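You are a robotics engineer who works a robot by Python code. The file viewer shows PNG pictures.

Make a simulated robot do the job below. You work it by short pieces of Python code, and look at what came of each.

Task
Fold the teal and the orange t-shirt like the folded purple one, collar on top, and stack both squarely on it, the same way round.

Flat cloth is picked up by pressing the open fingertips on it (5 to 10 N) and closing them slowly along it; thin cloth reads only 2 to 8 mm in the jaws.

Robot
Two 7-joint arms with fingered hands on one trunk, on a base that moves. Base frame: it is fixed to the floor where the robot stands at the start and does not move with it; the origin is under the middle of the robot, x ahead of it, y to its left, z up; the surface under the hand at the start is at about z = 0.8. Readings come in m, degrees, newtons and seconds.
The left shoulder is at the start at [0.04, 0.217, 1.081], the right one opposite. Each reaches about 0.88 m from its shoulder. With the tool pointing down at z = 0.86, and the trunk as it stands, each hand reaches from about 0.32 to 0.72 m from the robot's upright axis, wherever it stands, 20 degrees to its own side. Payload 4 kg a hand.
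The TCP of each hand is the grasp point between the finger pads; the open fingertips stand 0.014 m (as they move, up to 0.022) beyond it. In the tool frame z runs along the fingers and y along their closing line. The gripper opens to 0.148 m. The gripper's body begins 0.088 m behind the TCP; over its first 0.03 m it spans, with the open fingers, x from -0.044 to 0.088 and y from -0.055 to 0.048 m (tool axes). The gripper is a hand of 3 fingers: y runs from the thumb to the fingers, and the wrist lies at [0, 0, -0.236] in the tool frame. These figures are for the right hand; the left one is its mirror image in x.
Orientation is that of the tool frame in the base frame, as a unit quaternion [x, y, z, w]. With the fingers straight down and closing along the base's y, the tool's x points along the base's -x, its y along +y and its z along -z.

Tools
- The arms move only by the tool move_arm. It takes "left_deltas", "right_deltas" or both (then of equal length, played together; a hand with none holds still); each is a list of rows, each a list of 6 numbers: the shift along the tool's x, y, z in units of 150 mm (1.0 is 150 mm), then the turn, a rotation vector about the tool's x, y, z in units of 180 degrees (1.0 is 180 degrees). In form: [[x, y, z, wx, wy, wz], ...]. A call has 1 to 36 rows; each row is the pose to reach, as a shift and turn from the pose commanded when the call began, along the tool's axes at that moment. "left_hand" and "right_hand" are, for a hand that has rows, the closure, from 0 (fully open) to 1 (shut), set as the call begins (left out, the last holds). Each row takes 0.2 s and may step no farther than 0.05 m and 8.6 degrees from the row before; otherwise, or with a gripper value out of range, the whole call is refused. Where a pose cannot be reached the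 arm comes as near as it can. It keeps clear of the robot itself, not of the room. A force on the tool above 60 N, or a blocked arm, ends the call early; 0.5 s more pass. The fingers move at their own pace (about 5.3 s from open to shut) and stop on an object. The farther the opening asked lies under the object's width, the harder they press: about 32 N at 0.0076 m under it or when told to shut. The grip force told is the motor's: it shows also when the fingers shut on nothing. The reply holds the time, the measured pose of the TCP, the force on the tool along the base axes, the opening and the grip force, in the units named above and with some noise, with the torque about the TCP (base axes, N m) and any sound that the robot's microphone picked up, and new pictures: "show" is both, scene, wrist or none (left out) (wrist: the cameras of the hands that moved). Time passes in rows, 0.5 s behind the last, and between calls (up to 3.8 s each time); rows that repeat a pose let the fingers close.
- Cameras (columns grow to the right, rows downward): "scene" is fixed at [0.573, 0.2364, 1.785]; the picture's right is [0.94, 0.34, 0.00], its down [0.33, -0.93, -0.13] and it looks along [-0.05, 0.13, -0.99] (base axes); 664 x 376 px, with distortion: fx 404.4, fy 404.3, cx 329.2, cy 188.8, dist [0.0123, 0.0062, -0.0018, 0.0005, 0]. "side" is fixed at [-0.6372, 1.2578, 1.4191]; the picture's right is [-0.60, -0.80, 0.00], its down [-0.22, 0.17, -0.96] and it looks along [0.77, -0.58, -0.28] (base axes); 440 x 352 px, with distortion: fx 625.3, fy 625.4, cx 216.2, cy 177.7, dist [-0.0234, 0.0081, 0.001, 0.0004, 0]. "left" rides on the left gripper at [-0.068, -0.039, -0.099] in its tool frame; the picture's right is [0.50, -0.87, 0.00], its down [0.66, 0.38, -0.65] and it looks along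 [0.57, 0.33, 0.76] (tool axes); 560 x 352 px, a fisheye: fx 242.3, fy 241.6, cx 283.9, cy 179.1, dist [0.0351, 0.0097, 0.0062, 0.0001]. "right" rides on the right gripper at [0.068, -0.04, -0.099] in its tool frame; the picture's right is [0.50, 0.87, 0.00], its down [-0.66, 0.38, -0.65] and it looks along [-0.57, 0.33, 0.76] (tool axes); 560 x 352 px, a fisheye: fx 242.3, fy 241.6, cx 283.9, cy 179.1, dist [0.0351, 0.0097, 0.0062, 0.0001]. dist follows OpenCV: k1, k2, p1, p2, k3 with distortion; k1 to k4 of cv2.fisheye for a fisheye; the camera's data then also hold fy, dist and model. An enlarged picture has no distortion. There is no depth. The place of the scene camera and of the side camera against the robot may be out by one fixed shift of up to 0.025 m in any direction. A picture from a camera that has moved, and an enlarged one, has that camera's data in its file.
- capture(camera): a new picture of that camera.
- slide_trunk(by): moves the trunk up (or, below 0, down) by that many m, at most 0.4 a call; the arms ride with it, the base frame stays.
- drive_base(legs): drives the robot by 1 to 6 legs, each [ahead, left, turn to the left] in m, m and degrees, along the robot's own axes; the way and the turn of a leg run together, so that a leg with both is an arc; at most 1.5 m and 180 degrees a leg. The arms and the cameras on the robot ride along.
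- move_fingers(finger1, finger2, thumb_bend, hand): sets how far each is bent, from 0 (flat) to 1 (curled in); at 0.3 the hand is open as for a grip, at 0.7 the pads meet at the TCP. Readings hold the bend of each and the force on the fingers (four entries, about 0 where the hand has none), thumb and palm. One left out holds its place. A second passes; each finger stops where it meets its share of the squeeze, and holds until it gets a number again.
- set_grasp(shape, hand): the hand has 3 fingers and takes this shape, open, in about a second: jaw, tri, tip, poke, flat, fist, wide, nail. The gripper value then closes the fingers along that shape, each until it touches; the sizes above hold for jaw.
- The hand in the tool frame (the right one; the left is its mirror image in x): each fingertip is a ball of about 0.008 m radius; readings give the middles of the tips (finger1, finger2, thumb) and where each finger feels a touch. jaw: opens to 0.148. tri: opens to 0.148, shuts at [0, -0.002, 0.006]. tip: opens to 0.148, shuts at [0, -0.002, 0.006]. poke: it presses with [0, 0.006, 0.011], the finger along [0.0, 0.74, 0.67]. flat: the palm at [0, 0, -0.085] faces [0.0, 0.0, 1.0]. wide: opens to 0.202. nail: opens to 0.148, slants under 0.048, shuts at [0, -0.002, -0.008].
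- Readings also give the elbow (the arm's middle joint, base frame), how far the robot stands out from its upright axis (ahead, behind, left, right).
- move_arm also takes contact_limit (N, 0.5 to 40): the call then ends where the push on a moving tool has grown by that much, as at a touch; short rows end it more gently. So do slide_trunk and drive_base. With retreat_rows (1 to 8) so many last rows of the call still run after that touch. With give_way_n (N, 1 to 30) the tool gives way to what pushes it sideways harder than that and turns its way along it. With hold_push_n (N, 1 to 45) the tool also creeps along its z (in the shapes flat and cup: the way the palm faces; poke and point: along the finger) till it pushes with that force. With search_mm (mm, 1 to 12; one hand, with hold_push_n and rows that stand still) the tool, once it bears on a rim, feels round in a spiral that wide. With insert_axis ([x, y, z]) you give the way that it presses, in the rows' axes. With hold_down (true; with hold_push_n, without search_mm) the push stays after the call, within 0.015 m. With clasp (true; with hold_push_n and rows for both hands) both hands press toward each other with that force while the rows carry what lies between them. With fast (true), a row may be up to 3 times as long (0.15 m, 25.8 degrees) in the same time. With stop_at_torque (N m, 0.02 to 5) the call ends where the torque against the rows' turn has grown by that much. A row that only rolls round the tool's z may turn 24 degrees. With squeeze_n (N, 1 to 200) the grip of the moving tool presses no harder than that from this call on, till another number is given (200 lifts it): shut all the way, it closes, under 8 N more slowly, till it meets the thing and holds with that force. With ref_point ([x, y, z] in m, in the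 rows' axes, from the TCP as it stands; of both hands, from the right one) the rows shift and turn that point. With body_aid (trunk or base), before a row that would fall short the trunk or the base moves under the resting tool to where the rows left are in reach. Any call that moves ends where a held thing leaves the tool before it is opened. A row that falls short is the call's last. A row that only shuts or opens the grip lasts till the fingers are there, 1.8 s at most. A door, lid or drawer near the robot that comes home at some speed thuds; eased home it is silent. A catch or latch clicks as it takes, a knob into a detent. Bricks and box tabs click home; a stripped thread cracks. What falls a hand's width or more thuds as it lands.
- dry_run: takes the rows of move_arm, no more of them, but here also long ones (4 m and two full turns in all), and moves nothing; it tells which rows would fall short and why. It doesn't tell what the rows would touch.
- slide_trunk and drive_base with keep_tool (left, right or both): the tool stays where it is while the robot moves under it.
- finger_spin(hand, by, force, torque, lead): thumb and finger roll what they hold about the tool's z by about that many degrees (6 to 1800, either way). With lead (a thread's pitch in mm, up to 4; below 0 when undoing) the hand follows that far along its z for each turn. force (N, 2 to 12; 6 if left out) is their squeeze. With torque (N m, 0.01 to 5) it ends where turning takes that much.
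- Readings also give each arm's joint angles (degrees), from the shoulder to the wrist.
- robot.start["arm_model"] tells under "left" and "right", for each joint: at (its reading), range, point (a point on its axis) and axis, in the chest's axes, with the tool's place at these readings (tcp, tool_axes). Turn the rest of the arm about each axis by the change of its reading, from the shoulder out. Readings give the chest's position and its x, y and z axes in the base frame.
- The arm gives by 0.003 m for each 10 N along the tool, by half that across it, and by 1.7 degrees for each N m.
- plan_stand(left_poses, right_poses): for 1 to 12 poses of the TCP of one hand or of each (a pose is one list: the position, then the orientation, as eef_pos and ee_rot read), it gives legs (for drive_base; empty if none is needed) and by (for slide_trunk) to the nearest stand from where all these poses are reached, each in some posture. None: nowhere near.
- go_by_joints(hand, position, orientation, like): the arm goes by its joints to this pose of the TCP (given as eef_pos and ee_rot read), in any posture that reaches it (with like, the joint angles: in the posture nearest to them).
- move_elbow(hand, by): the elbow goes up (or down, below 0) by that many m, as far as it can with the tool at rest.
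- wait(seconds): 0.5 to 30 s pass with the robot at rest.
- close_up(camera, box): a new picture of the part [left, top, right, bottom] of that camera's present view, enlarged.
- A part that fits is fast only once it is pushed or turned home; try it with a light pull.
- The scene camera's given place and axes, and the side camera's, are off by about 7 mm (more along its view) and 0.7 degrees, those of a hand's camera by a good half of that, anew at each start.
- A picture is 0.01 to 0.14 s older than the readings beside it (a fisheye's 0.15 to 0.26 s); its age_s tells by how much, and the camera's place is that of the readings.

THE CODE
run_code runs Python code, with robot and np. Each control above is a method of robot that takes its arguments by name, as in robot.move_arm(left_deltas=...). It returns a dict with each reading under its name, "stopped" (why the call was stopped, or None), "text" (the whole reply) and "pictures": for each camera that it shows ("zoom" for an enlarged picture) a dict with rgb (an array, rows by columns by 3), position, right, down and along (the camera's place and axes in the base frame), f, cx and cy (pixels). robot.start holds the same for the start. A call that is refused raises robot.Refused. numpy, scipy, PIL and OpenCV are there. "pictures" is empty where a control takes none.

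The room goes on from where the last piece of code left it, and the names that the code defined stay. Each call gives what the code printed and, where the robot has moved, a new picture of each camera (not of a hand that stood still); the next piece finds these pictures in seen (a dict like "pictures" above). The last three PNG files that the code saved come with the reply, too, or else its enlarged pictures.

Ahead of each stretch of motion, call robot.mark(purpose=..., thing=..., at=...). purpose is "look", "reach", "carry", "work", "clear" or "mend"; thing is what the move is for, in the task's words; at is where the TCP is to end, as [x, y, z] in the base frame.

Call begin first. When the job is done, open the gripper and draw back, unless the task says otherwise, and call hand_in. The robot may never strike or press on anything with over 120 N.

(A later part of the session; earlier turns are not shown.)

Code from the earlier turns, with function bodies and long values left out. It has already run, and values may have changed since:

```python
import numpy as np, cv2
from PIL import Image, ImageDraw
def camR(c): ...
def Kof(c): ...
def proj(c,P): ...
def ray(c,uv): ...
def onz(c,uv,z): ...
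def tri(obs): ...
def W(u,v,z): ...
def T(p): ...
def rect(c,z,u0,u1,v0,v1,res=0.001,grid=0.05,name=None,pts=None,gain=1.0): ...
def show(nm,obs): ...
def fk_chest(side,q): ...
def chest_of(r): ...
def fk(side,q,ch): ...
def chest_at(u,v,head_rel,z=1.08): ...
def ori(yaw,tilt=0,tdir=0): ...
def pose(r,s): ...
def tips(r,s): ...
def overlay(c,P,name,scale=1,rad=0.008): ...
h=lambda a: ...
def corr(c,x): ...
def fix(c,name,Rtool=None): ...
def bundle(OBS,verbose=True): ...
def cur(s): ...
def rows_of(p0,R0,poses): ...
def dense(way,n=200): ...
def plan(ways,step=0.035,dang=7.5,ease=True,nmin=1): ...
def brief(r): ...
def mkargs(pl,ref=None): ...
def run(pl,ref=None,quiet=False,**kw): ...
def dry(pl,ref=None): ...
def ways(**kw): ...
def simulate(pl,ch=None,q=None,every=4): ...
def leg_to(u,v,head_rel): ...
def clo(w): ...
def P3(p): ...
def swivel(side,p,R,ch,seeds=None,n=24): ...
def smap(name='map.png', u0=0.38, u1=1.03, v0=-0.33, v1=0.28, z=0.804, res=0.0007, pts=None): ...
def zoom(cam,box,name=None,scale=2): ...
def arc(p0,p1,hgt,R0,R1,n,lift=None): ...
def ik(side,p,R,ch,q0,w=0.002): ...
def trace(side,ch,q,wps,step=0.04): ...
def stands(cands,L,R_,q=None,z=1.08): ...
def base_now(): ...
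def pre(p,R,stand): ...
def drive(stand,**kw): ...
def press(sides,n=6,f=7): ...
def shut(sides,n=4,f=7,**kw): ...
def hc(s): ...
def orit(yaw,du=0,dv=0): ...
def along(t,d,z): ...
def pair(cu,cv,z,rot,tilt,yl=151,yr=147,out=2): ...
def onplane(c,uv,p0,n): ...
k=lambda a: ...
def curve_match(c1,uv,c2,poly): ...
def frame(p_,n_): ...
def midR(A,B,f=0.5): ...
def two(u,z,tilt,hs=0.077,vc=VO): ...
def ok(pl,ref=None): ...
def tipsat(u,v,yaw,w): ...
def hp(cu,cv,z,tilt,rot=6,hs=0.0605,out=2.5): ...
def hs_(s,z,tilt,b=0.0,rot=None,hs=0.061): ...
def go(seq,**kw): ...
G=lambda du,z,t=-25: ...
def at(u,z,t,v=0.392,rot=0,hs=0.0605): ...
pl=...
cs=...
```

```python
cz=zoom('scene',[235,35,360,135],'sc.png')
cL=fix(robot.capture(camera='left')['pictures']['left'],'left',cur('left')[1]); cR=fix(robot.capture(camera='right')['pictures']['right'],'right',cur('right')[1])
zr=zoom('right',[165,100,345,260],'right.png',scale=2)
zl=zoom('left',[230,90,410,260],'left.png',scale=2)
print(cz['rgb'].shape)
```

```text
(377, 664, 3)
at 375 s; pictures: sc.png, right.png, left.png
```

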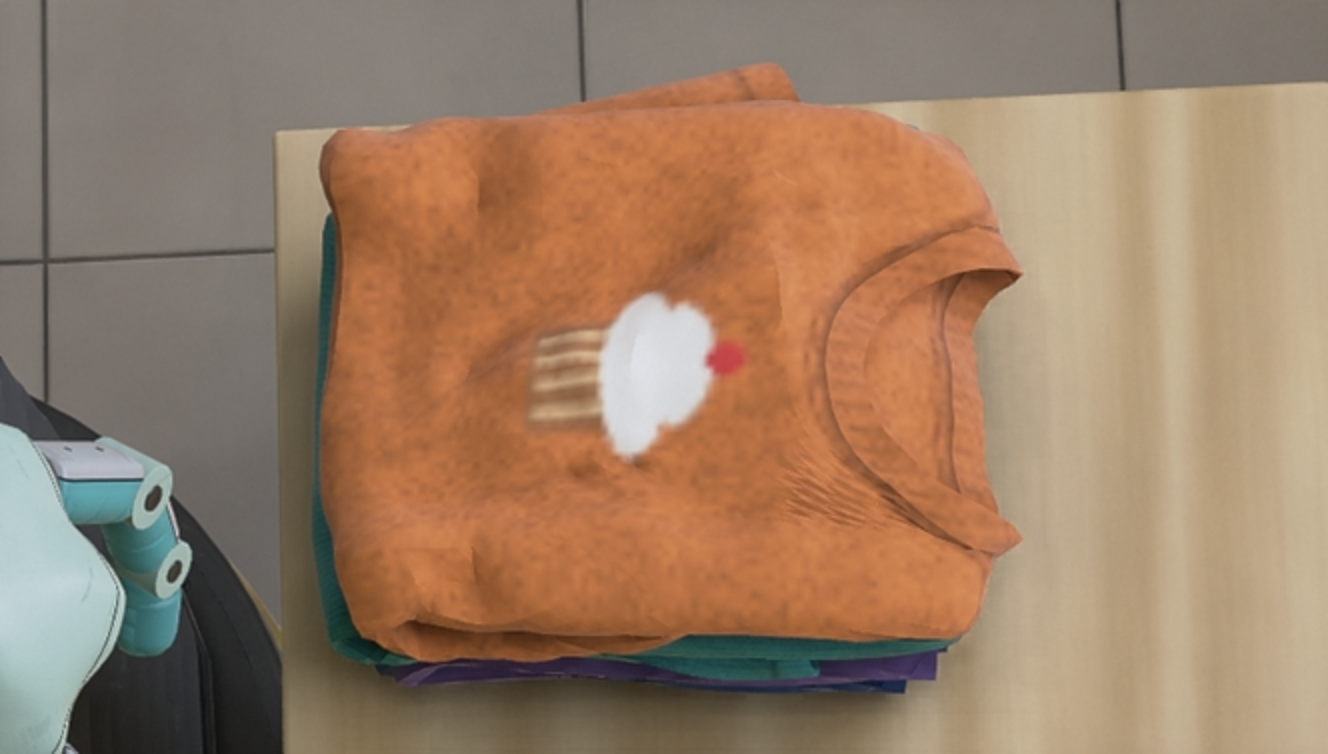

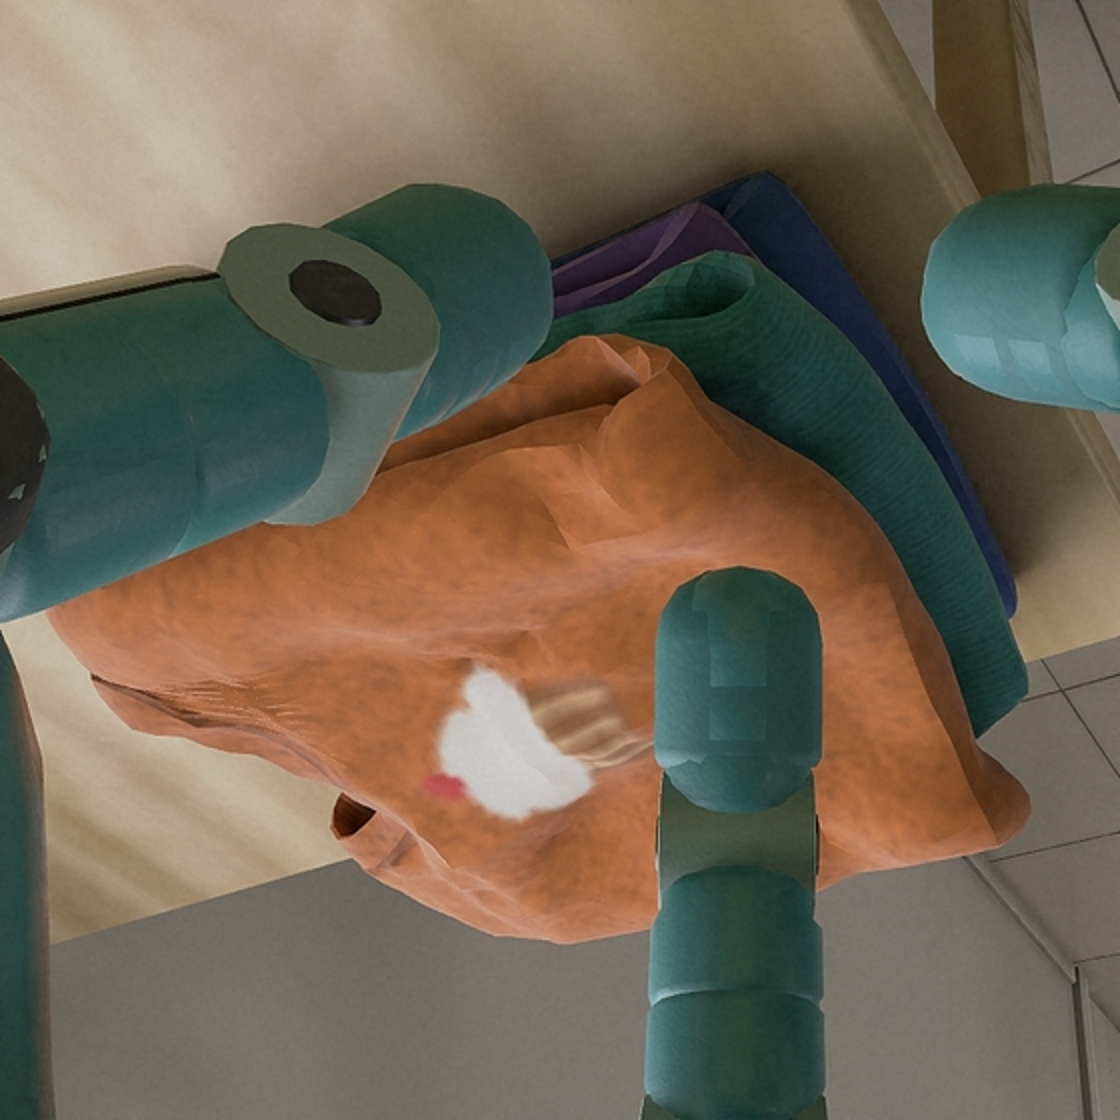

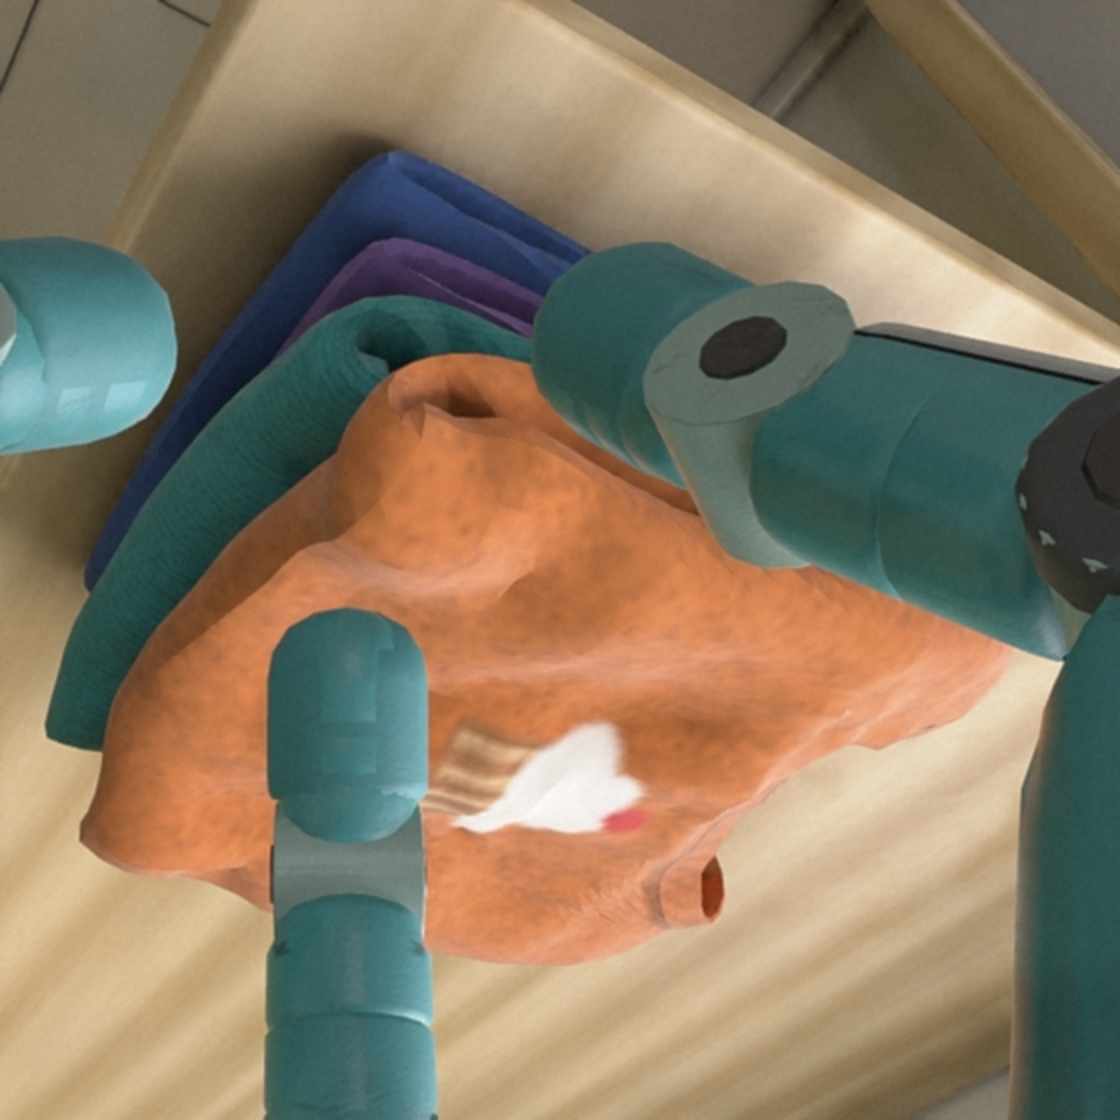

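```python
show('cherry',[(cz,h((727,358))),(zr,h((443,786))),(zl,h((626,820))),(cs,h((389,205)))])
show('collar tip R',[(cz,h((1022,540))),(zl,h((712,912))),(cs,h((262,208)))])
show('collar tip L',[(cz,h((1022,274))),(zr,h((335,822)))])
show('near corner R',[(cz,h((390,640))),(zr,h((660,360))),(zl,h((82,835))),(cs,h((792,230)))])
show('near corner L',[(cz,h((330,140))),(zr,h((1028,815))),(zl,h((400,400))),(cs,h((565,385)))])
show('hem corner L',[(cz,h((778,66))),(cs,h((163,380)))])
show('shoulder L',[(cz,h((945,142))),(cs,h((75,335)))])
show('purple near R',[(zr,h((700,203))),(cz,h((400,684)))])
show('purple near L',[(zl,h((392,240))),(cs,h((548,565)))])
s0=fix(robot.start['pictures']['side'],'side'); s1=fix(robot.capture(camera='side')['pictures']['side'],'side')
a=Image.fromarray(s0['rgb']).crop((125,240,265,330)).resize((700,450),Image.BICUBIC); b=Image.fromarray(s1['rgb']).crop((125,240,265,330)).resize((700,450),Image.BICUBIC)
Image.fromarray(np.vstack([np.array(a),np.array(b)])).save('c.png')
```

```text
cherry [0.579 0.388 0.894] [0.391 0.577 0.894] [0.0015 0.0016 0.0014 0.0006]
collar tip R [0.667 0.339 0.864] [0.491 0.564 0.864] [0.001  0.0062 0.006 ]
collar tip L [0.67  0.43  0.856] [0.46  0.65  0.856] [0. 0.]
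near corner R [0.469 0.308 0.88 ] [0.319 0.461 0.88 ] [0.0041 0.0012 0.0016 0.0019]
near corner L [0.459 0.468 0.887] [0.25  0.606 0.887] [0.0027 0.0013 0.0026 0.0025]
hem corner L [0.595 0.495 0.869] [0.366 0.682 0.869] [0.0001 0.0001]
shoulder L [0.648 0.472 0.863] [0.424 0.68  0.863] [0.0011 0.0011]
purple near R [0.467 0.312 0.823] [0.316 0.464 0.823] [0.0008 0.0008]
purple near L [0.465 0.471 0.828] [0.255 0.611 0.828] [0.0002 0.0002]
at 375 s; pictures: c.png
```

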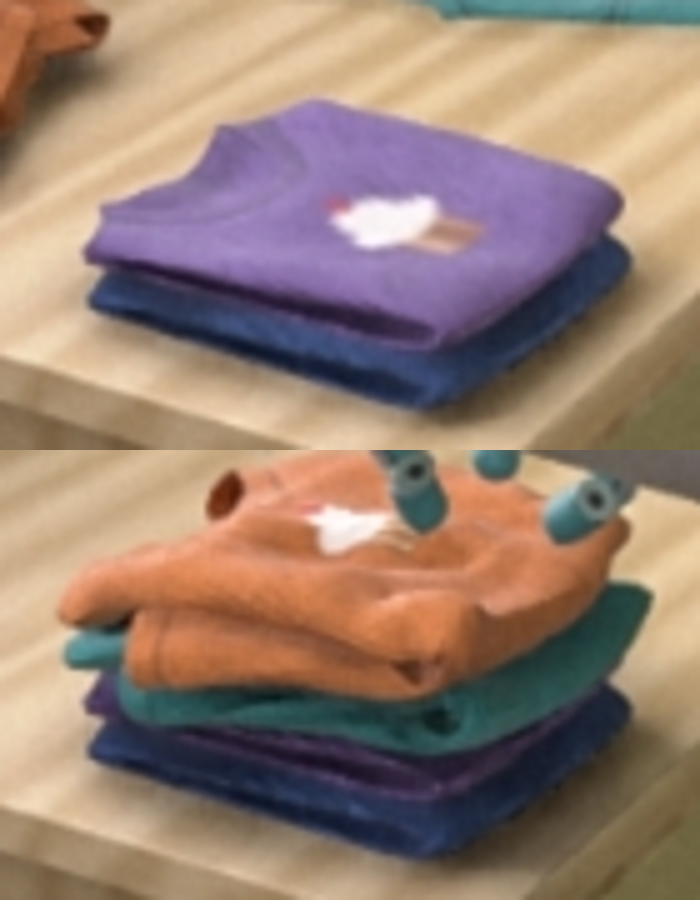

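```python
pl=go([at(0.40,1.075,2,v=0.388,hs=0.15)],step=0.012)
simulate(pl)
if ok(pl):
    robot.mark(purpose='clear',thing='the stack of t-shirts',at=P3(pl['left'][-1][0]))
    r=run(pl,left_hand=0.0,right_hand=0.0)
    cs=zoom('side',[125,220,265,330],'side.png')
    zz,raw=smap('map.png',0.40,0.78,0.24,0.54,z=0.88,res=0.0004)
```

```text
left rows 9 worst 0.0000 q [115, 32, -75, 117, -104, 127, 103] elbow end [0.36  0.813 1.228] elbow v [0.803 0.813] zmin 1.179
right rows 9 worst 0.0000 q [126, 47, -86, 122, -97, 122, 101] elbow end [ 0.335 -0.036  1.24 ] elbow v [-0.037 -0.032] zmin 1.199
l uvz [0.4001 0.5381 1.0748] yaw -120.2 z [ 0.04 -0.05 -1.  ] F [0.  0.1 0.3] w 0.1479 g 0.0 elb [0.358 0.815 1.229] q [116, 32, -75, 117, -104, 126, 104]
r uvz [0.3998 0.2387 1.0751] yaw 120.0 z [ 0.04  0.05 -1.  ] F [-0.7  1.4  1.1] w 0.1466 g 0.1 elb [ 0.333 -0.036  1.24 ] q [126, 47, -85, 123, -97, 122, 101]
t 377.5 base [0.048 0.417] head 3.1 chest z 1.0799
   left joints allow a turn about the tool's z of [270.0, -70.0]
   right joints allow a turn about the tool's z of [70.0, -270.0]
at 377 s; pictures: scene, right, left, side, side.png, map.png
```

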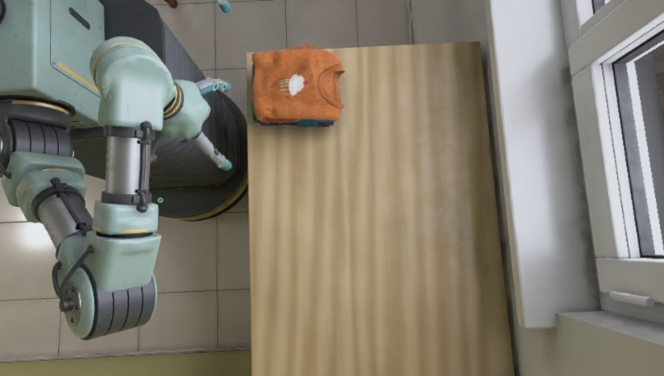

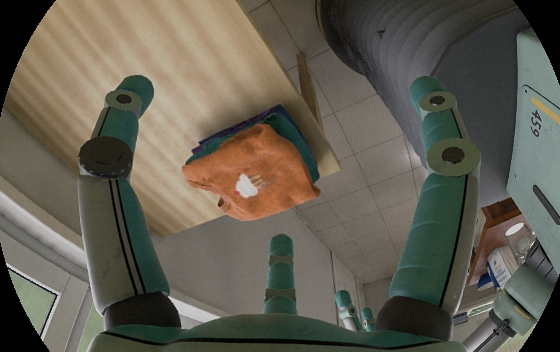

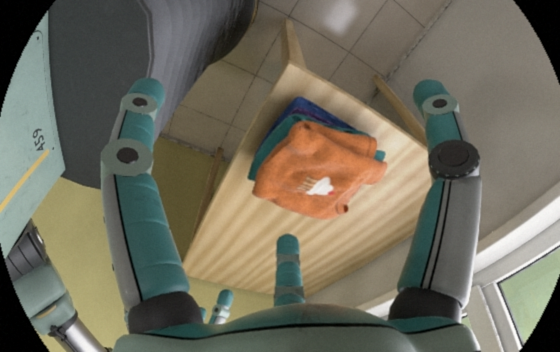

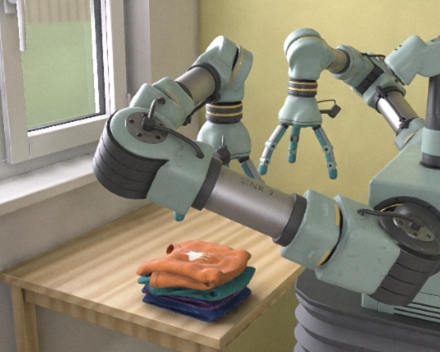

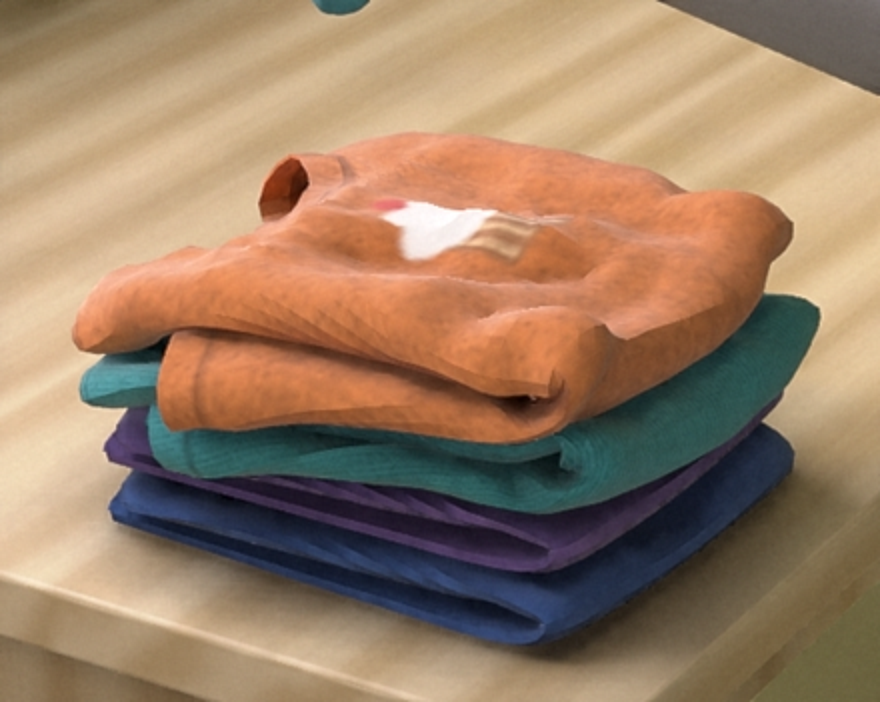

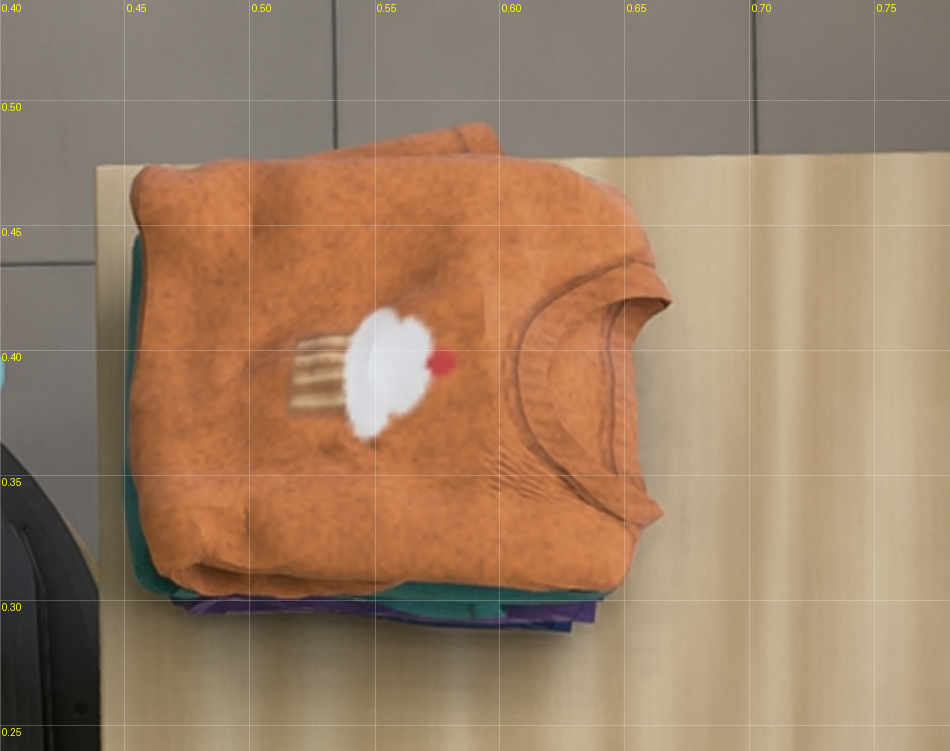

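Request:
hand_in()

```text
Handed in.
```

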